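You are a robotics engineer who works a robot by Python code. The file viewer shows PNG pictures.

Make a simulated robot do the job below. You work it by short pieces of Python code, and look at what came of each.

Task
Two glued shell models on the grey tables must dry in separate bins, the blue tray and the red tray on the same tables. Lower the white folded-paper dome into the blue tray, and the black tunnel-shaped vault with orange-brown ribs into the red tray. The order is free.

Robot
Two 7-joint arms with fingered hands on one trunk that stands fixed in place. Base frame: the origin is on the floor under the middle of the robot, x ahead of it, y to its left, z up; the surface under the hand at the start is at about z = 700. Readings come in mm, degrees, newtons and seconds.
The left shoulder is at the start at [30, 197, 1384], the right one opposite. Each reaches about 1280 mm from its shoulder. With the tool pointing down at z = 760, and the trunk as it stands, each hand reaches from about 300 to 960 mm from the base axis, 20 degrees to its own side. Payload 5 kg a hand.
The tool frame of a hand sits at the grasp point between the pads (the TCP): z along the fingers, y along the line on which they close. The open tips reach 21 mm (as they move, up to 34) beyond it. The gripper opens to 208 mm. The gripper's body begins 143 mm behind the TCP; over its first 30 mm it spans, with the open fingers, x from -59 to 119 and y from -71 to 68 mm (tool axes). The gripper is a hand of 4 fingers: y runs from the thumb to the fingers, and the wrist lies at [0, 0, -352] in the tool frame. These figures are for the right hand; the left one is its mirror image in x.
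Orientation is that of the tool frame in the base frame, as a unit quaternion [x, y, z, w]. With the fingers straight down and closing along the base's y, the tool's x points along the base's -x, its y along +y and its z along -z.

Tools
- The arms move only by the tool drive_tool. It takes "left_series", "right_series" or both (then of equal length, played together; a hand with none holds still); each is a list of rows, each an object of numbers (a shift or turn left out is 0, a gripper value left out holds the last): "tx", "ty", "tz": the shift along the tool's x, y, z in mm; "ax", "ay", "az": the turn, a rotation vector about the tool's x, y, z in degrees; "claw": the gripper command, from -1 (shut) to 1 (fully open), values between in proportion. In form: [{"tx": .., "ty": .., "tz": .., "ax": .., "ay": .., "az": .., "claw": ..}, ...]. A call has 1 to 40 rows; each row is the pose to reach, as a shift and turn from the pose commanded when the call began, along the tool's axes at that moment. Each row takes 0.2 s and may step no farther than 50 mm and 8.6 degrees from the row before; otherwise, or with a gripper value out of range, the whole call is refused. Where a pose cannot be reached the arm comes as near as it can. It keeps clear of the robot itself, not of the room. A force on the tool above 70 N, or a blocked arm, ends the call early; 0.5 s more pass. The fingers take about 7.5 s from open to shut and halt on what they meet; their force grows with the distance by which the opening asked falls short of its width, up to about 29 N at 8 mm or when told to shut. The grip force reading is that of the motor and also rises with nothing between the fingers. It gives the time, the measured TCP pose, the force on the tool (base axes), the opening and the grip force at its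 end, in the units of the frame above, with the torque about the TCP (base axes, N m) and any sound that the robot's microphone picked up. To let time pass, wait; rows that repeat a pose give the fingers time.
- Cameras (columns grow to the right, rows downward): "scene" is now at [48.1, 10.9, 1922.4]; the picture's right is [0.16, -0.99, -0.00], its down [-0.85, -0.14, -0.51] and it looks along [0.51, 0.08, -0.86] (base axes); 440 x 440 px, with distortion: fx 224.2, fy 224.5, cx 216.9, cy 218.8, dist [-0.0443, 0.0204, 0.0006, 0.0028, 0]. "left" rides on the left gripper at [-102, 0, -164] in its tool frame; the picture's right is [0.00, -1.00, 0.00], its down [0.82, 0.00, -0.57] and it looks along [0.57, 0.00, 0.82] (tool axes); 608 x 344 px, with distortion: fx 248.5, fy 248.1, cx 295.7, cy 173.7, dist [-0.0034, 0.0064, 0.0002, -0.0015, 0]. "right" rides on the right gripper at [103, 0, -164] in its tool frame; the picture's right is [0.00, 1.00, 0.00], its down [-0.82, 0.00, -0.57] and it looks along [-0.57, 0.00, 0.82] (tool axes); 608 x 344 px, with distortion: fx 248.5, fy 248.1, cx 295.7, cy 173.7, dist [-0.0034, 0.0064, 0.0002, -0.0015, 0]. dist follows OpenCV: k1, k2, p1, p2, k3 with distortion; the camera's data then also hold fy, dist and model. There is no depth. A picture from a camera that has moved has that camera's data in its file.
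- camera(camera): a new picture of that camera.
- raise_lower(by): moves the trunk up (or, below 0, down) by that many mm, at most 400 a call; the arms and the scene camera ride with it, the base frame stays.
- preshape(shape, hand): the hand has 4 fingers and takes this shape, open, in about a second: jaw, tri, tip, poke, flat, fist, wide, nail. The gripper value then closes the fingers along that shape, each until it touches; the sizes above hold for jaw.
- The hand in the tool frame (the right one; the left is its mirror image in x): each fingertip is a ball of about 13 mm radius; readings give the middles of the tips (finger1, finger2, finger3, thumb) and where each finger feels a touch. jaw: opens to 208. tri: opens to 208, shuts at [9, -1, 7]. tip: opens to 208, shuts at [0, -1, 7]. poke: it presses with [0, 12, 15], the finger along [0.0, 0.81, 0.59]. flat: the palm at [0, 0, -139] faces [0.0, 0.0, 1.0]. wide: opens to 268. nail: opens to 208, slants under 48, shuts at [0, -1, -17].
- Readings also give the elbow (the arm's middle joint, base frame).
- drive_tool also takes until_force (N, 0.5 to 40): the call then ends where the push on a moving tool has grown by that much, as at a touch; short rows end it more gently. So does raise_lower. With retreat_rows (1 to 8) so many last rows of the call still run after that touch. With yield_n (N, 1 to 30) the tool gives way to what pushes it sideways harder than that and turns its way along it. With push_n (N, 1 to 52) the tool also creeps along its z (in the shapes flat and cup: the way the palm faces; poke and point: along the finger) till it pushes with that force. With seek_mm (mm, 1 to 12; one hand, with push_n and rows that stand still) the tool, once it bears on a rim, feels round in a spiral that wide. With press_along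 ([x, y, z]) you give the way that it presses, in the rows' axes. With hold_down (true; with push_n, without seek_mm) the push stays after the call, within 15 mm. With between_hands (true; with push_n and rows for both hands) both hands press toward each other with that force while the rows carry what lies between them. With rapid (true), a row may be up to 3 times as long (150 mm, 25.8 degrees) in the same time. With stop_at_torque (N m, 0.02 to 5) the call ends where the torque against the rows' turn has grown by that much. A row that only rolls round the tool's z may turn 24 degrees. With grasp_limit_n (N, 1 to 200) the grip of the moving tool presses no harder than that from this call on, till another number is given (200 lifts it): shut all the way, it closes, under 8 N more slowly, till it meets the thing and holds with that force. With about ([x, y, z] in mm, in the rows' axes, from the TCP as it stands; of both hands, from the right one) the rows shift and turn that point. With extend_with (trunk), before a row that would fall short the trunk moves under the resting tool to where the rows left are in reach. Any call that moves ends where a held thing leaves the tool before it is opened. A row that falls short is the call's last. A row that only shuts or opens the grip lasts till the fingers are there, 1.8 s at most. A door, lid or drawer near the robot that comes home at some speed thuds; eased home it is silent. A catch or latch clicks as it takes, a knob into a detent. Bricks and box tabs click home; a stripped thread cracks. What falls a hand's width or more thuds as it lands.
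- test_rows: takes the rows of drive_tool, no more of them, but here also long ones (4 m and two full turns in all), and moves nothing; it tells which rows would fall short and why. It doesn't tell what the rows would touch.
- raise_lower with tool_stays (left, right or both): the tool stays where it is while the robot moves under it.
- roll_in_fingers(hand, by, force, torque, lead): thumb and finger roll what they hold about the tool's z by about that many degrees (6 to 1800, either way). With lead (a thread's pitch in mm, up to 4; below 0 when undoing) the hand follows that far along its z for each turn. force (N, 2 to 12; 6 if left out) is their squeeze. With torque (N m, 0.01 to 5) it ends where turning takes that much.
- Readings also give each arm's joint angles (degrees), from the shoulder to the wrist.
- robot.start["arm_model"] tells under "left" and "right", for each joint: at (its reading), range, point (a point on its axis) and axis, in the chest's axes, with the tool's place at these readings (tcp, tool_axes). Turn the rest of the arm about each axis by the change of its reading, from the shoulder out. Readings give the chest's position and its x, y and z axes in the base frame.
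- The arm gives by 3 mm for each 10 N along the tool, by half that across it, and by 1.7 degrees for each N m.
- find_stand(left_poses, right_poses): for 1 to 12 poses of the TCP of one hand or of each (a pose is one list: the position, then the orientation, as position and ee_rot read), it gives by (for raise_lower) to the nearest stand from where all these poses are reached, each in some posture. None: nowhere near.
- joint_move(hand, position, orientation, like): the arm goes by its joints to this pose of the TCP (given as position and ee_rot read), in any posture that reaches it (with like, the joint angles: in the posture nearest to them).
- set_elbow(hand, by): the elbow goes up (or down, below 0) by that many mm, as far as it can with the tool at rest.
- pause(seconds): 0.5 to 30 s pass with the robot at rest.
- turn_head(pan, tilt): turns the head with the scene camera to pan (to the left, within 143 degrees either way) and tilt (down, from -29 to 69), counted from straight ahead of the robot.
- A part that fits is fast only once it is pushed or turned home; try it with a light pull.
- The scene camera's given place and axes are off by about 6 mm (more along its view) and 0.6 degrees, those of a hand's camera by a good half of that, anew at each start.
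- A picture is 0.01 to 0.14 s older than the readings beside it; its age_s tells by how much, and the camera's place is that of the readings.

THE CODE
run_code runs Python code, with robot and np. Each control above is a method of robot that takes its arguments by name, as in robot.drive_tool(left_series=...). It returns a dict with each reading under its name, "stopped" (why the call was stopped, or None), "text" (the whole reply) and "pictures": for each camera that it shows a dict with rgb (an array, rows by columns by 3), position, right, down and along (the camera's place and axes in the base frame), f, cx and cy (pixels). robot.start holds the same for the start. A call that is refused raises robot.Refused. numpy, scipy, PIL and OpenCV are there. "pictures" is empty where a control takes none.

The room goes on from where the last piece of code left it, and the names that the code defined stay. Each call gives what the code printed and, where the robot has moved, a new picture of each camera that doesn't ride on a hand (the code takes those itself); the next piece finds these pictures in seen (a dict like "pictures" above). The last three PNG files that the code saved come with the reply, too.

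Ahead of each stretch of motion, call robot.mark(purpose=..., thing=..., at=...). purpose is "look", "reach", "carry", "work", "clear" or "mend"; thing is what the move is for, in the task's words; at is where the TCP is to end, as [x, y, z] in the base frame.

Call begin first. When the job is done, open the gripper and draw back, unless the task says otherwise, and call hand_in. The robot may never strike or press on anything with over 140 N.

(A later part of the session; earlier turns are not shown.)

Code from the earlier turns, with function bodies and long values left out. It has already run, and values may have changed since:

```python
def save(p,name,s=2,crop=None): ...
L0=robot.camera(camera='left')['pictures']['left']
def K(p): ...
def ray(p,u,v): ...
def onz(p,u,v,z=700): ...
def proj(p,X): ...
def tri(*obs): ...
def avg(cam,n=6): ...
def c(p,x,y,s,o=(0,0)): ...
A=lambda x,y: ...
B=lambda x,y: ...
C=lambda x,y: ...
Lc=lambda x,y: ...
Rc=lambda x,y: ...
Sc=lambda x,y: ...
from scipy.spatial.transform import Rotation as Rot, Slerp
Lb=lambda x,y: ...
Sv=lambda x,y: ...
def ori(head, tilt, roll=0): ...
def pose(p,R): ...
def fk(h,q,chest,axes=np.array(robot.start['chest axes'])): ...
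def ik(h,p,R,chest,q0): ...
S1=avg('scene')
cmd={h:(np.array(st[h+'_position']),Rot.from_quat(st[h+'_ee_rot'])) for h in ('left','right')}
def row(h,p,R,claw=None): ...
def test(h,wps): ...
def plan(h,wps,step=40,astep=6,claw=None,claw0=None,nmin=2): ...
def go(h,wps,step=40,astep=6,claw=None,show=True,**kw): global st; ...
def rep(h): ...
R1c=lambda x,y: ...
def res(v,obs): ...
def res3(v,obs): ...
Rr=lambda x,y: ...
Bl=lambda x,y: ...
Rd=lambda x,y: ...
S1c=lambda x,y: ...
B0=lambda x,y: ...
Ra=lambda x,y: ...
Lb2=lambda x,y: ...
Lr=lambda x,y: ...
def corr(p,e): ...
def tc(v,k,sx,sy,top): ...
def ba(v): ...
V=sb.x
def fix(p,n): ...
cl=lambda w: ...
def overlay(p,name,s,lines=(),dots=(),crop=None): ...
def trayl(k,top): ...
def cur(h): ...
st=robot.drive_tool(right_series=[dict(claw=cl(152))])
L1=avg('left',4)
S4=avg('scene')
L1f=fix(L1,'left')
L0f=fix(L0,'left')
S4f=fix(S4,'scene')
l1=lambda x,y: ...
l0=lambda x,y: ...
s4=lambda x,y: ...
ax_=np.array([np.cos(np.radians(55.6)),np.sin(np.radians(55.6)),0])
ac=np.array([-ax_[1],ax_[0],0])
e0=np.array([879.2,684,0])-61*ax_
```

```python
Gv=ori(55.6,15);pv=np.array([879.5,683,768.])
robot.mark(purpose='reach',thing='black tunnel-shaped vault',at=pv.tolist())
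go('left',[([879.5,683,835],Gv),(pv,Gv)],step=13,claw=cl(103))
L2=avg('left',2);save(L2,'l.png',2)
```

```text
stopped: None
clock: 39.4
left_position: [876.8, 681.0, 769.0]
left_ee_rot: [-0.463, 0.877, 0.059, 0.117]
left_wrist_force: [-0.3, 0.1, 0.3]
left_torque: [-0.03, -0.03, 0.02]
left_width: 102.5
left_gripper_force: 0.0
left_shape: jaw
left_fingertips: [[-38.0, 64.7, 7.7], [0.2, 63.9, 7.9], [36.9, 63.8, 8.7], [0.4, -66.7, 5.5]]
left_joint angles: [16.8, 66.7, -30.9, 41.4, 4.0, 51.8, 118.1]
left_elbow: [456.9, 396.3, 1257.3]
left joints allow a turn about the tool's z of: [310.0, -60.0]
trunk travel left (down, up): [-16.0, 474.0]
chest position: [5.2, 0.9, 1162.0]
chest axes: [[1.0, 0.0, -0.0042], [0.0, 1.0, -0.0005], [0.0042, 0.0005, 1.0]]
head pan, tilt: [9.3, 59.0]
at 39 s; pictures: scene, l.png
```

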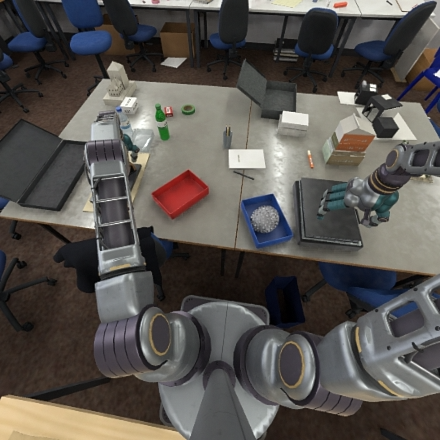

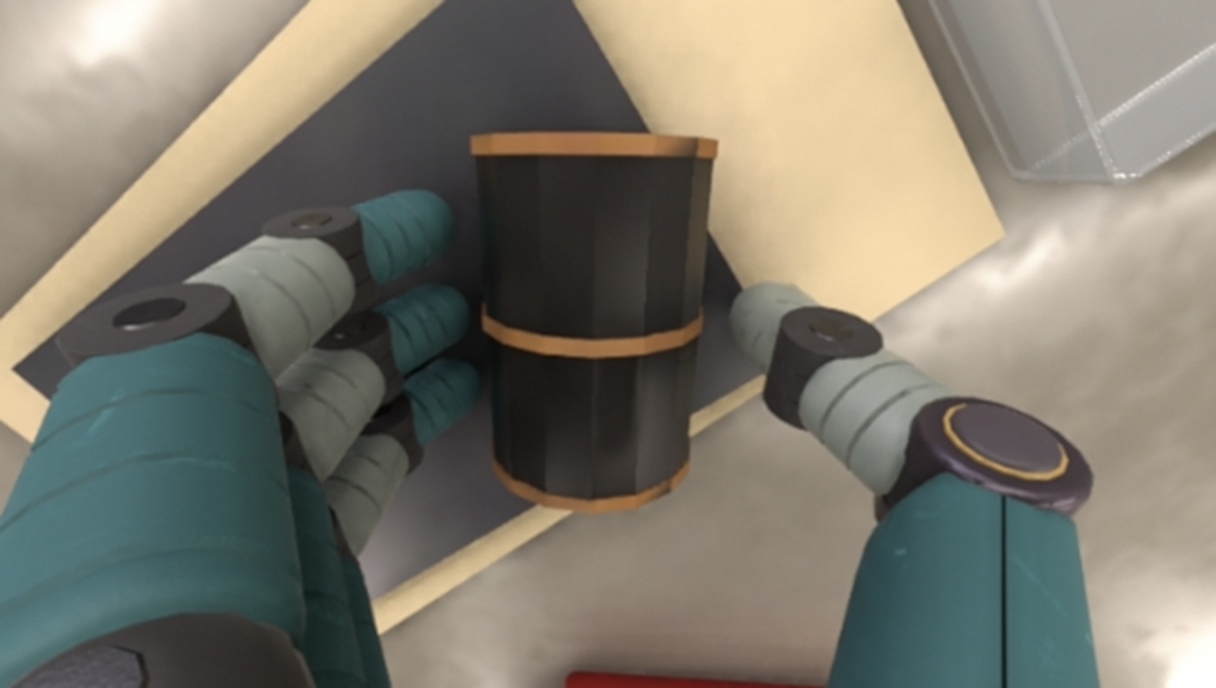

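```python
st=robot.drive_tool(left_series=[dict(claw=-1)],grasp_limit_n=7);rep('left')
if st['left_gripper_force']>5 and 60<st['left_width']<90:
    robot.mark(purpose='carry',thing='black tunnel-shaped vault',at=[753,319,743])
    go('left',[([878,681,820],Gv),([870,660,865],ori(52,15))],step=20)
L3=avg('left',2);save(L3,'l.png',2)
```

```text
stopped: None
clock: 41.4
left_position: [877.2, 682.2, 768.8]
left_ee_rot: [-0.463, 0.877, 0.059, 0.117]
left_wrist_force: [-0.4, -0.1, 0.3]
left_mean force: [0.08, 0.05, -0.15]
left_torque: [0.04, 0.01, 0.03]
left_width: 73.5
left_gripper_force: 7.1
left_shape: jaw
left_fingertips: [[-36.2, 48.8, 9.2], [-0.1, 48.5, 8.2], [36.3, 50.1, 8.6], [-0.1, -53.6, 5.4]]
left_touch: [[-37.1, 38.0, 9.8], [0.3, 38.5, 8.2], [36.9, 37.5, 8.1], [0.0, -39.8, 6.2]]
left_joint angles: [16.8, 66.6, -30.9, 41.6, 4.0, 51.7, 118.1]
left_elbow: [456.9, 396.3, 1257.3]
left joints allow a turn about the tool's z of: [310.0, -60.0]
trunk travel left (down, up): [-16.0, 474.0]
chest position: [5.2, 0.9, 1162.0]
chest axes: [[1.0, 0.0, -0.0042], [0.0, 1.0, -0.0005], [0.0042, 0.0005, 1.0]]
head pan, tilt: [9.3, 59.0]
stopped: None
clock: 43.2
left_position: [868.6, 659.2, 865.8]
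left_ee_rot: [-0.435, 0.891, 0.058, 0.116]
left_wrist_force: [-0.3, 0.1, -0.3]
left_torque: [-0.01, 0.03, 0.01]
left_width: 73.2
left_gripper_force: 6.6
left_shape: jaw
left_fingertips: [[-36.2, 48.8, 9.2], [-0.1, 48.5, 8.2], [37.3, 49.3, 9.4], [-0.1, -53.6, 5.4]]
left_touch: [[-36.7, 38.1, 9.4], [0.1, 37.4, 9.8], [37.0, 37.7, 8.2], [-0.6, -40.2, 6.6]]
left_joint angles: [11.9, 57.5, -31.5, 49.2, 2.4, 53.9, 114.8]
left_elbow: [439.5, 377.5, 1338.9]
left joints allow a turn about the tool's z of: [310.0, -70.0]
trunk travel left (down, up): [-16.0, 474.0]
chest position: [5.3, 0.8, 1161.9]
chest axes: [[1.0, 0.0001, -0.0043], [-0.0001, 1.0, -0.0005], [0.0043, 0.0005, 1.0]]
head pan, tilt: [9.3, 59.0]
at 43 s; pictures: scene, l.png
```

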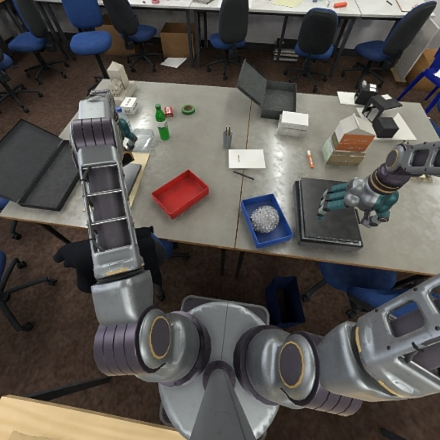

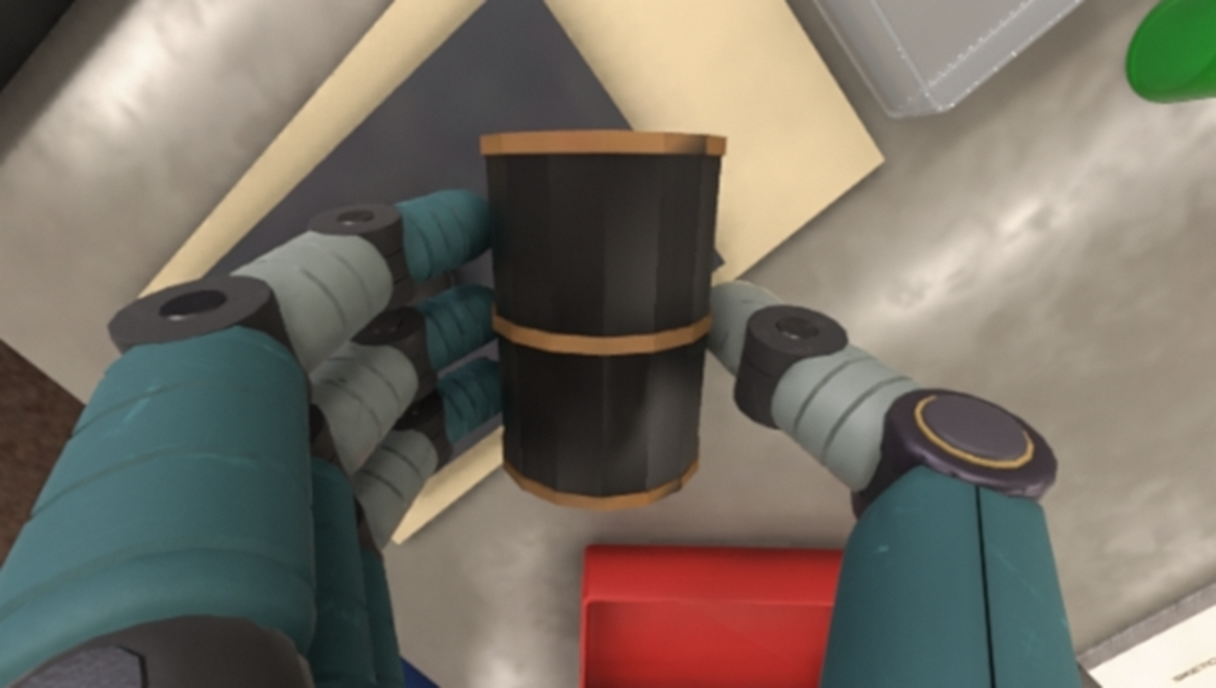

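```python
Gr=ori(51,15);pr=np.array([754.5,317,812.])
print(test('left',[(pr,Gr),(pr-[0,0,75],Gr)]))
robot.mark(purpose='carry',thing='black tunnel-shaped vault',at=[754.5,317,743])
go('left',[([770,365,862],Gr),(pr,Gr)],step=32)
L4=avg('left',2);L4f=fix(L4,'left')
p,R=cur('left');Z=Rot.from_euler('z',51,degrees=True)
foot=np.array([p+Z.apply([3+sx*61,-1+sy*41,0]) for sx,sy in [(1,1),(1,-1),(-1,-1),(-1,1)]]);foot[:,2]=761.5
overlay(L4f,'l.png',2,[trayl(1,1),foot])
```

```text
every row is in reach
left fingertips at the last pose, as now bent (base frame): [[739.0, 377.0, 739.0], [716.0, 349.0, 729.0], [694.0, 321.0, 720.0], [795.0, 284.0, 732.0]]
stopped: None
clock: 47.3
left_position: [750.5, 316.2, 812.8]
left_ee_rot: [-0.427, 0.895, 0.057, 0.118]
left_wrist_force: [-0.1, -0.4, -1.8]
left_torque: [-0.04, -0.01, 0.02]
left_width: 73.2
left_gripper_force: 7.0
left_shape: jaw
left_fingertips: [[-36.2, 48.8, 9.2], [-0.1, 48.5, 8.2], [37.3, 49.3, 9.4], [-0.1, -53.6, 5.4]]
left_touch: [[-37.0, 38.0, 9.6], [0.1, 37.7, 8.3], [37.7, 38.0, 9.1], [0.5, -39.8, 6.0]]
left_joint angles: [-24.5, 49.6, -40.7, 99.5, -3.0, 26.8, 140.4]
left_elbow: [392.2, 168.1, 1476.9]
left joints allow a turn about the tool's z of: [360.0, -80.0]
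trunk travel left (down, up): [-16.0, 474.0]
chest position: [3.6, -0.6, 1162.5]
chest axes: [[1.0, 0.0, -0.0039], [0.0, 1.0, 0.0007], [0.0039, -0.0007, 1.0]]
head pan, tilt: [9.3, 59.0]
at 47 s; pictures: scene, l.png
```

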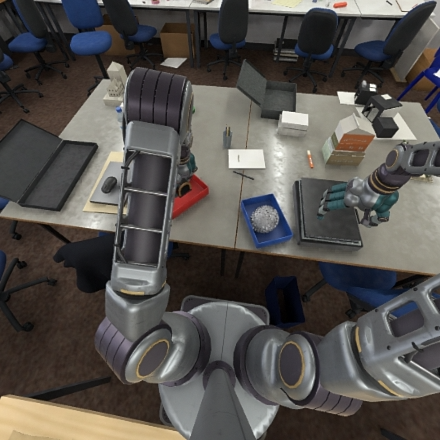

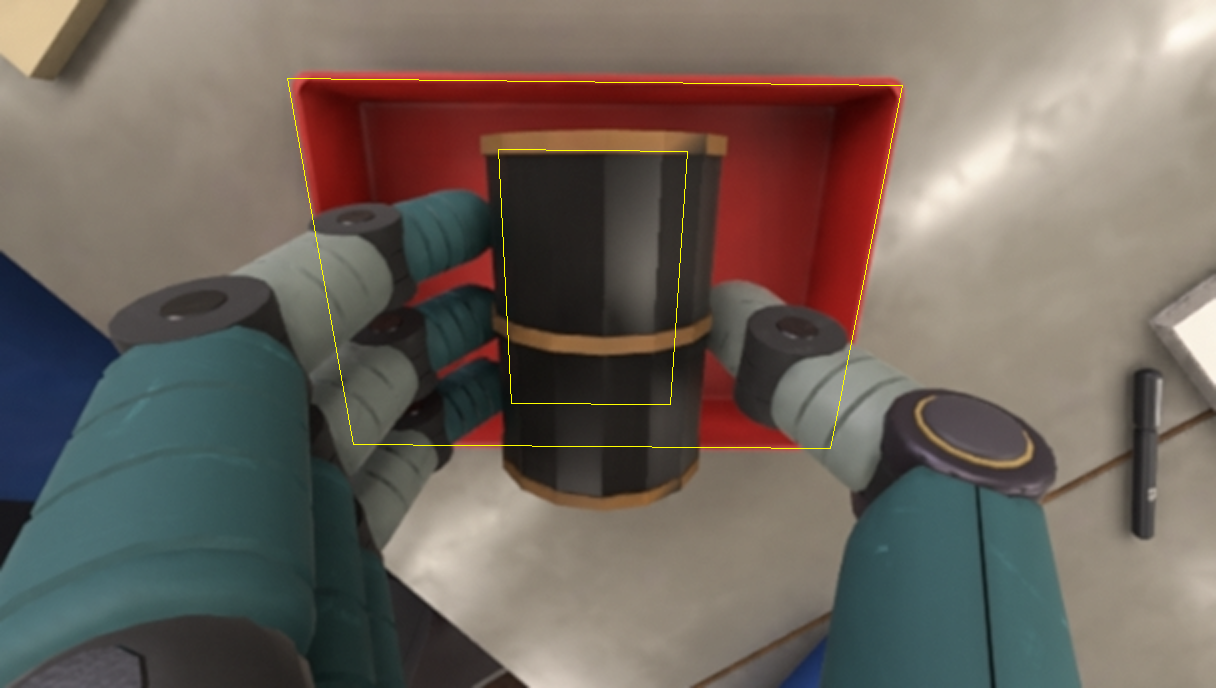

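```python
go('left',[([757,319,735],Gr)],step=5,until_force=2.5)
L5=avg('left',2);save(L5,'l.png',2)
```

```text
stopped: stopped in row 20 (left hand): the force on the tool changed by as much as was asked; the commanded pose now lies on the row's line, as far along as the tool got
clock: 51.8
left_position: [754.8, 317.3, 739.7]
left_ee_rot: [-0.427, 0.895, 0.057, 0.118]
left_wrist_force: [0.5, 0.0, 0.6]
left_torque: [0.01, 0.02, 0.01]
left_width: 73.2
left_gripper_force: 6.4
left_shape: jaw
left_fingertips: [[-36.2, 48.8, 9.2], [-0.1, 48.5, 8.2], [37.3, 49.3, 9.4], [-0.1, -53.6, 5.4]]
left_touch: [[-37.5, 37.2, 8.9], [-0.2, 37.7, 9.4], [37.6, 37.7, 9.0], [-0.2, -40.1, 5.8]]
left_joint angles: [-20.6, 56.0, -38.6, 97.8, -0.7, 21.6, 139.7]
left_elbow: [428.4, 167.4, 1428.8]
left joints allow a turn about the tool's z of: [360.0, -80.0]
trunk travel left (down, up): [-16.0, 474.0]
chest position: [3.7, -0.6, 1162.5]
chest axes: [[1.0, 0.0, -0.0039], [0.0, 1.0, 0.0008], [0.0039, -0.0008, 1.0]]
head pan, tilt: [9.3, 59.0]
stopped in row 20 (left hand): the force on the tool changed by as much as was asked; the commanded pose now lies on the row's line, as far along as the tool got
at 52 s; pictures: scene, l.png
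```

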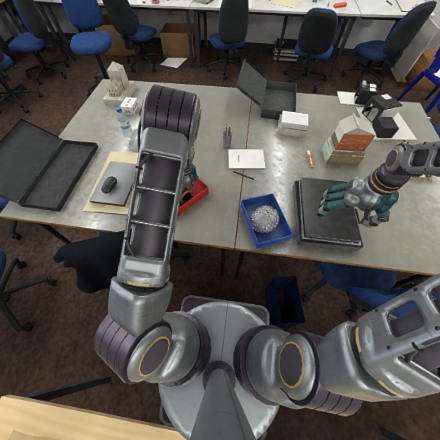

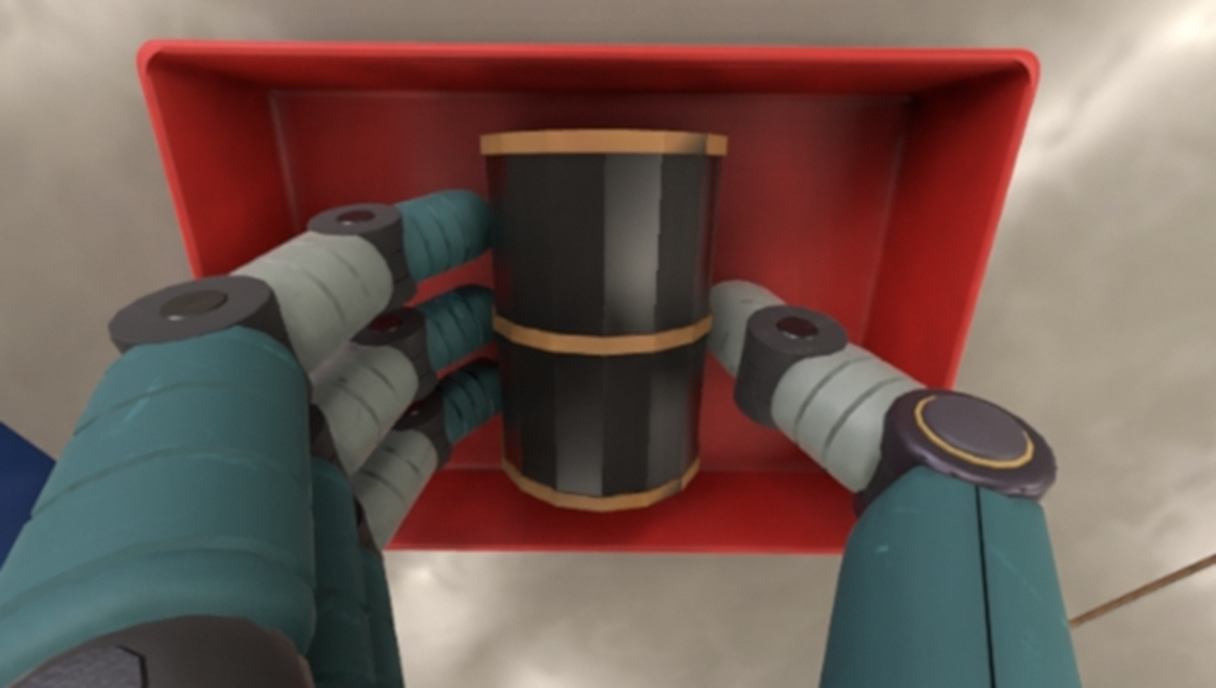

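```python
robot.mark(purpose='clear',thing='black tunnel-shaped vault',at=[660,520,960])
st=robot.drive_tool(left_series=[dict(claw=cl(112))]);rep('left')
if st['left_width']>100 and 'left_touch' not in st:
    p=cmd['left'][0]
    pts=plan('left',[(p+[0,0,100],Gr),(p+[-10,20,165],ori(46,14)),([660,520,960],ori(20,6))],step=32)
    rows=[row('left',q,R,1 if q[2]>830 else None) for q,R in pts]
    st=robot.drive_tool(left_series=rows);cmd['left']=pts[-1];rep('left')
L6=avg('left',2);save(L6,'l.png',2)
S5=avg('scene');save(S5,'s.png',3)
```

```text
stopped: None
clock: 53.2
left_position: [756.9, 317.8, 739.1]
left_ee_rot: [-0.427, 0.895, 0.057, 0.118]
left_wrist_force: [0.1, 0.5, 0.0]
left_mean force: [-0.12, -0.18, -0.52]
left_torque: [0.02, 0.0, 0.0]
left_width: 111.6
left_gripper_force: 0.1
left_shape: jaw
left_fingertips: [[-36.8, 69.0, 9.1], [0.0, 67.9, 9.0], [37.1, 67.4, 8.8], [0.1, -70.7, 5.5]]
left_joint angles: [-20.6, 56.1, -38.6, 97.7, -0.7, 21.6, 139.7]
left_elbow: [430.0, 166.0, 1431.8]
left joints allow a turn about the tool's z of: [360.0, -80.0]
trunk travel left (down, up): [-16.0, 474.0]
chest position: [3.7, -0.6, 1162.5]
chest axes: [[1.0, 0.0, -0.0039], [0.0, 1.0, 0.0008], [0.0039, -0.0008, 1.0]]
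head pan, tilt: [9.3, 59.0]
stopped: None
clock: 57.3
left_position: [659.9, 520.2, 957.0]
left_ee_rot: [-0.174, 0.983, 0.009, 0.052]
left_wrist_force: [0.1, 0.4, 0.0]
left_torque: [0.01, 0.02, 0.01]
left_width: 207.4
left_gripper_force: 0.1
left_shape: jaw
left_fingertips: [[-36.8, 117.0, 7.6], [0.5, 116.6, 7.6], [36.9, 117.6, 8.4], [0.0, -118.9, 6.1]]
left_joint angles: [-1.1, 26.3, -31.1, 95.6, -5.3, 46.3, 86.6]
left_elbow: [275.9, 355.2, 1548.2]
left joints allow a turn about the tool's z of: [290.0, -130.0]
trunk travel left (down, up): [-16.0, 474.0]
chest position: [4.7, -0.4, 1161.9]
chest axes: [[1.0, 0.0001, -0.0035], [-0.0001, 1.0, -0.0002], [0.0035, 0.0002, 1.0]]
head pan, tilt: [9.3, 59.0]
at 57 s; pictures: scene, l.png, s.png
```

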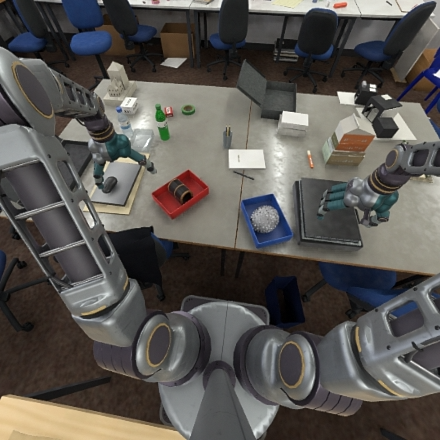

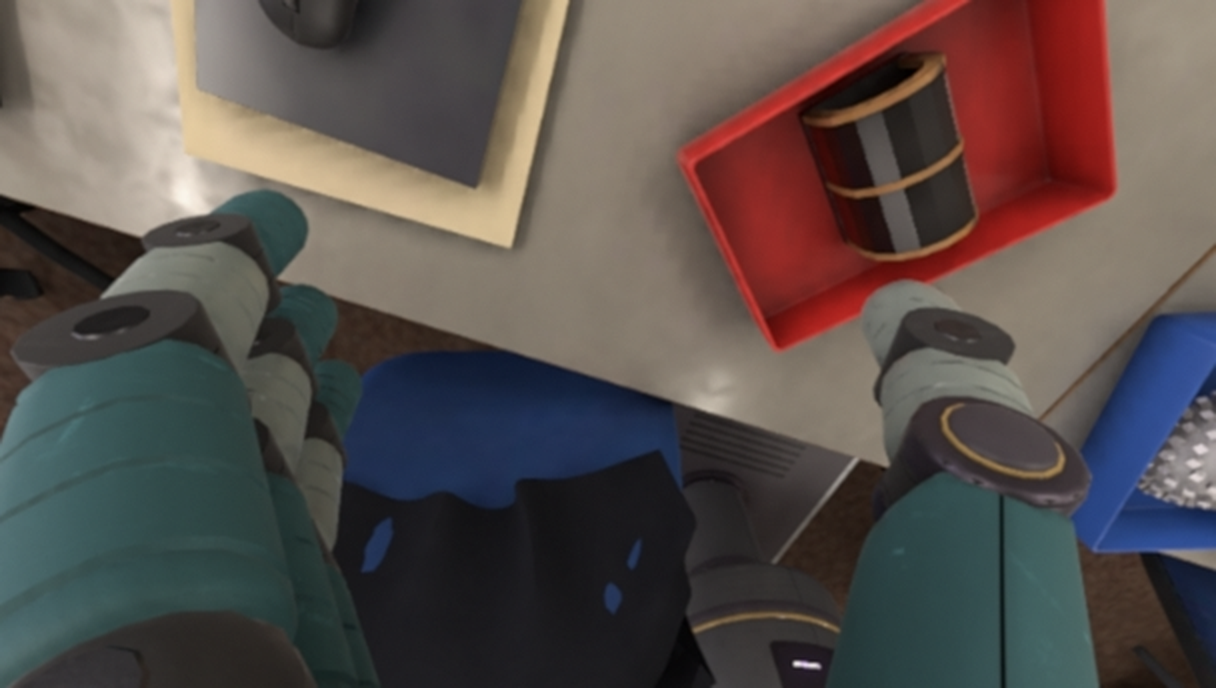

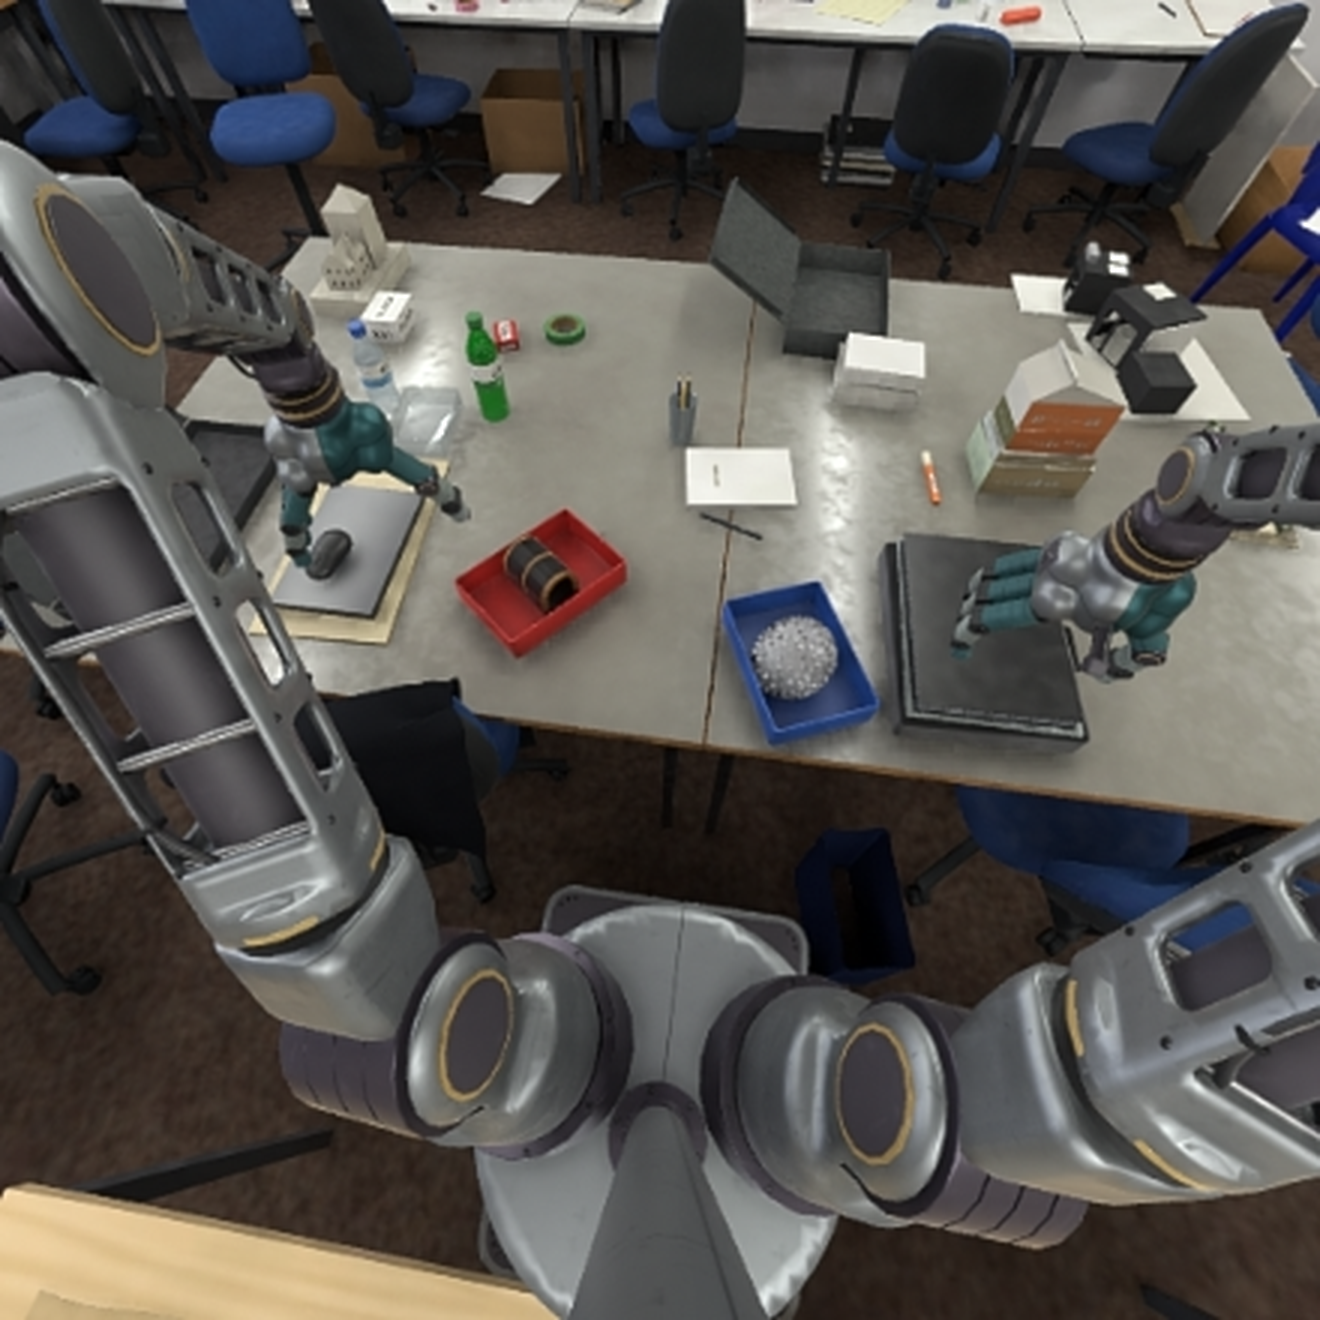

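Request:
hand_in()

```text
Handed in.
```

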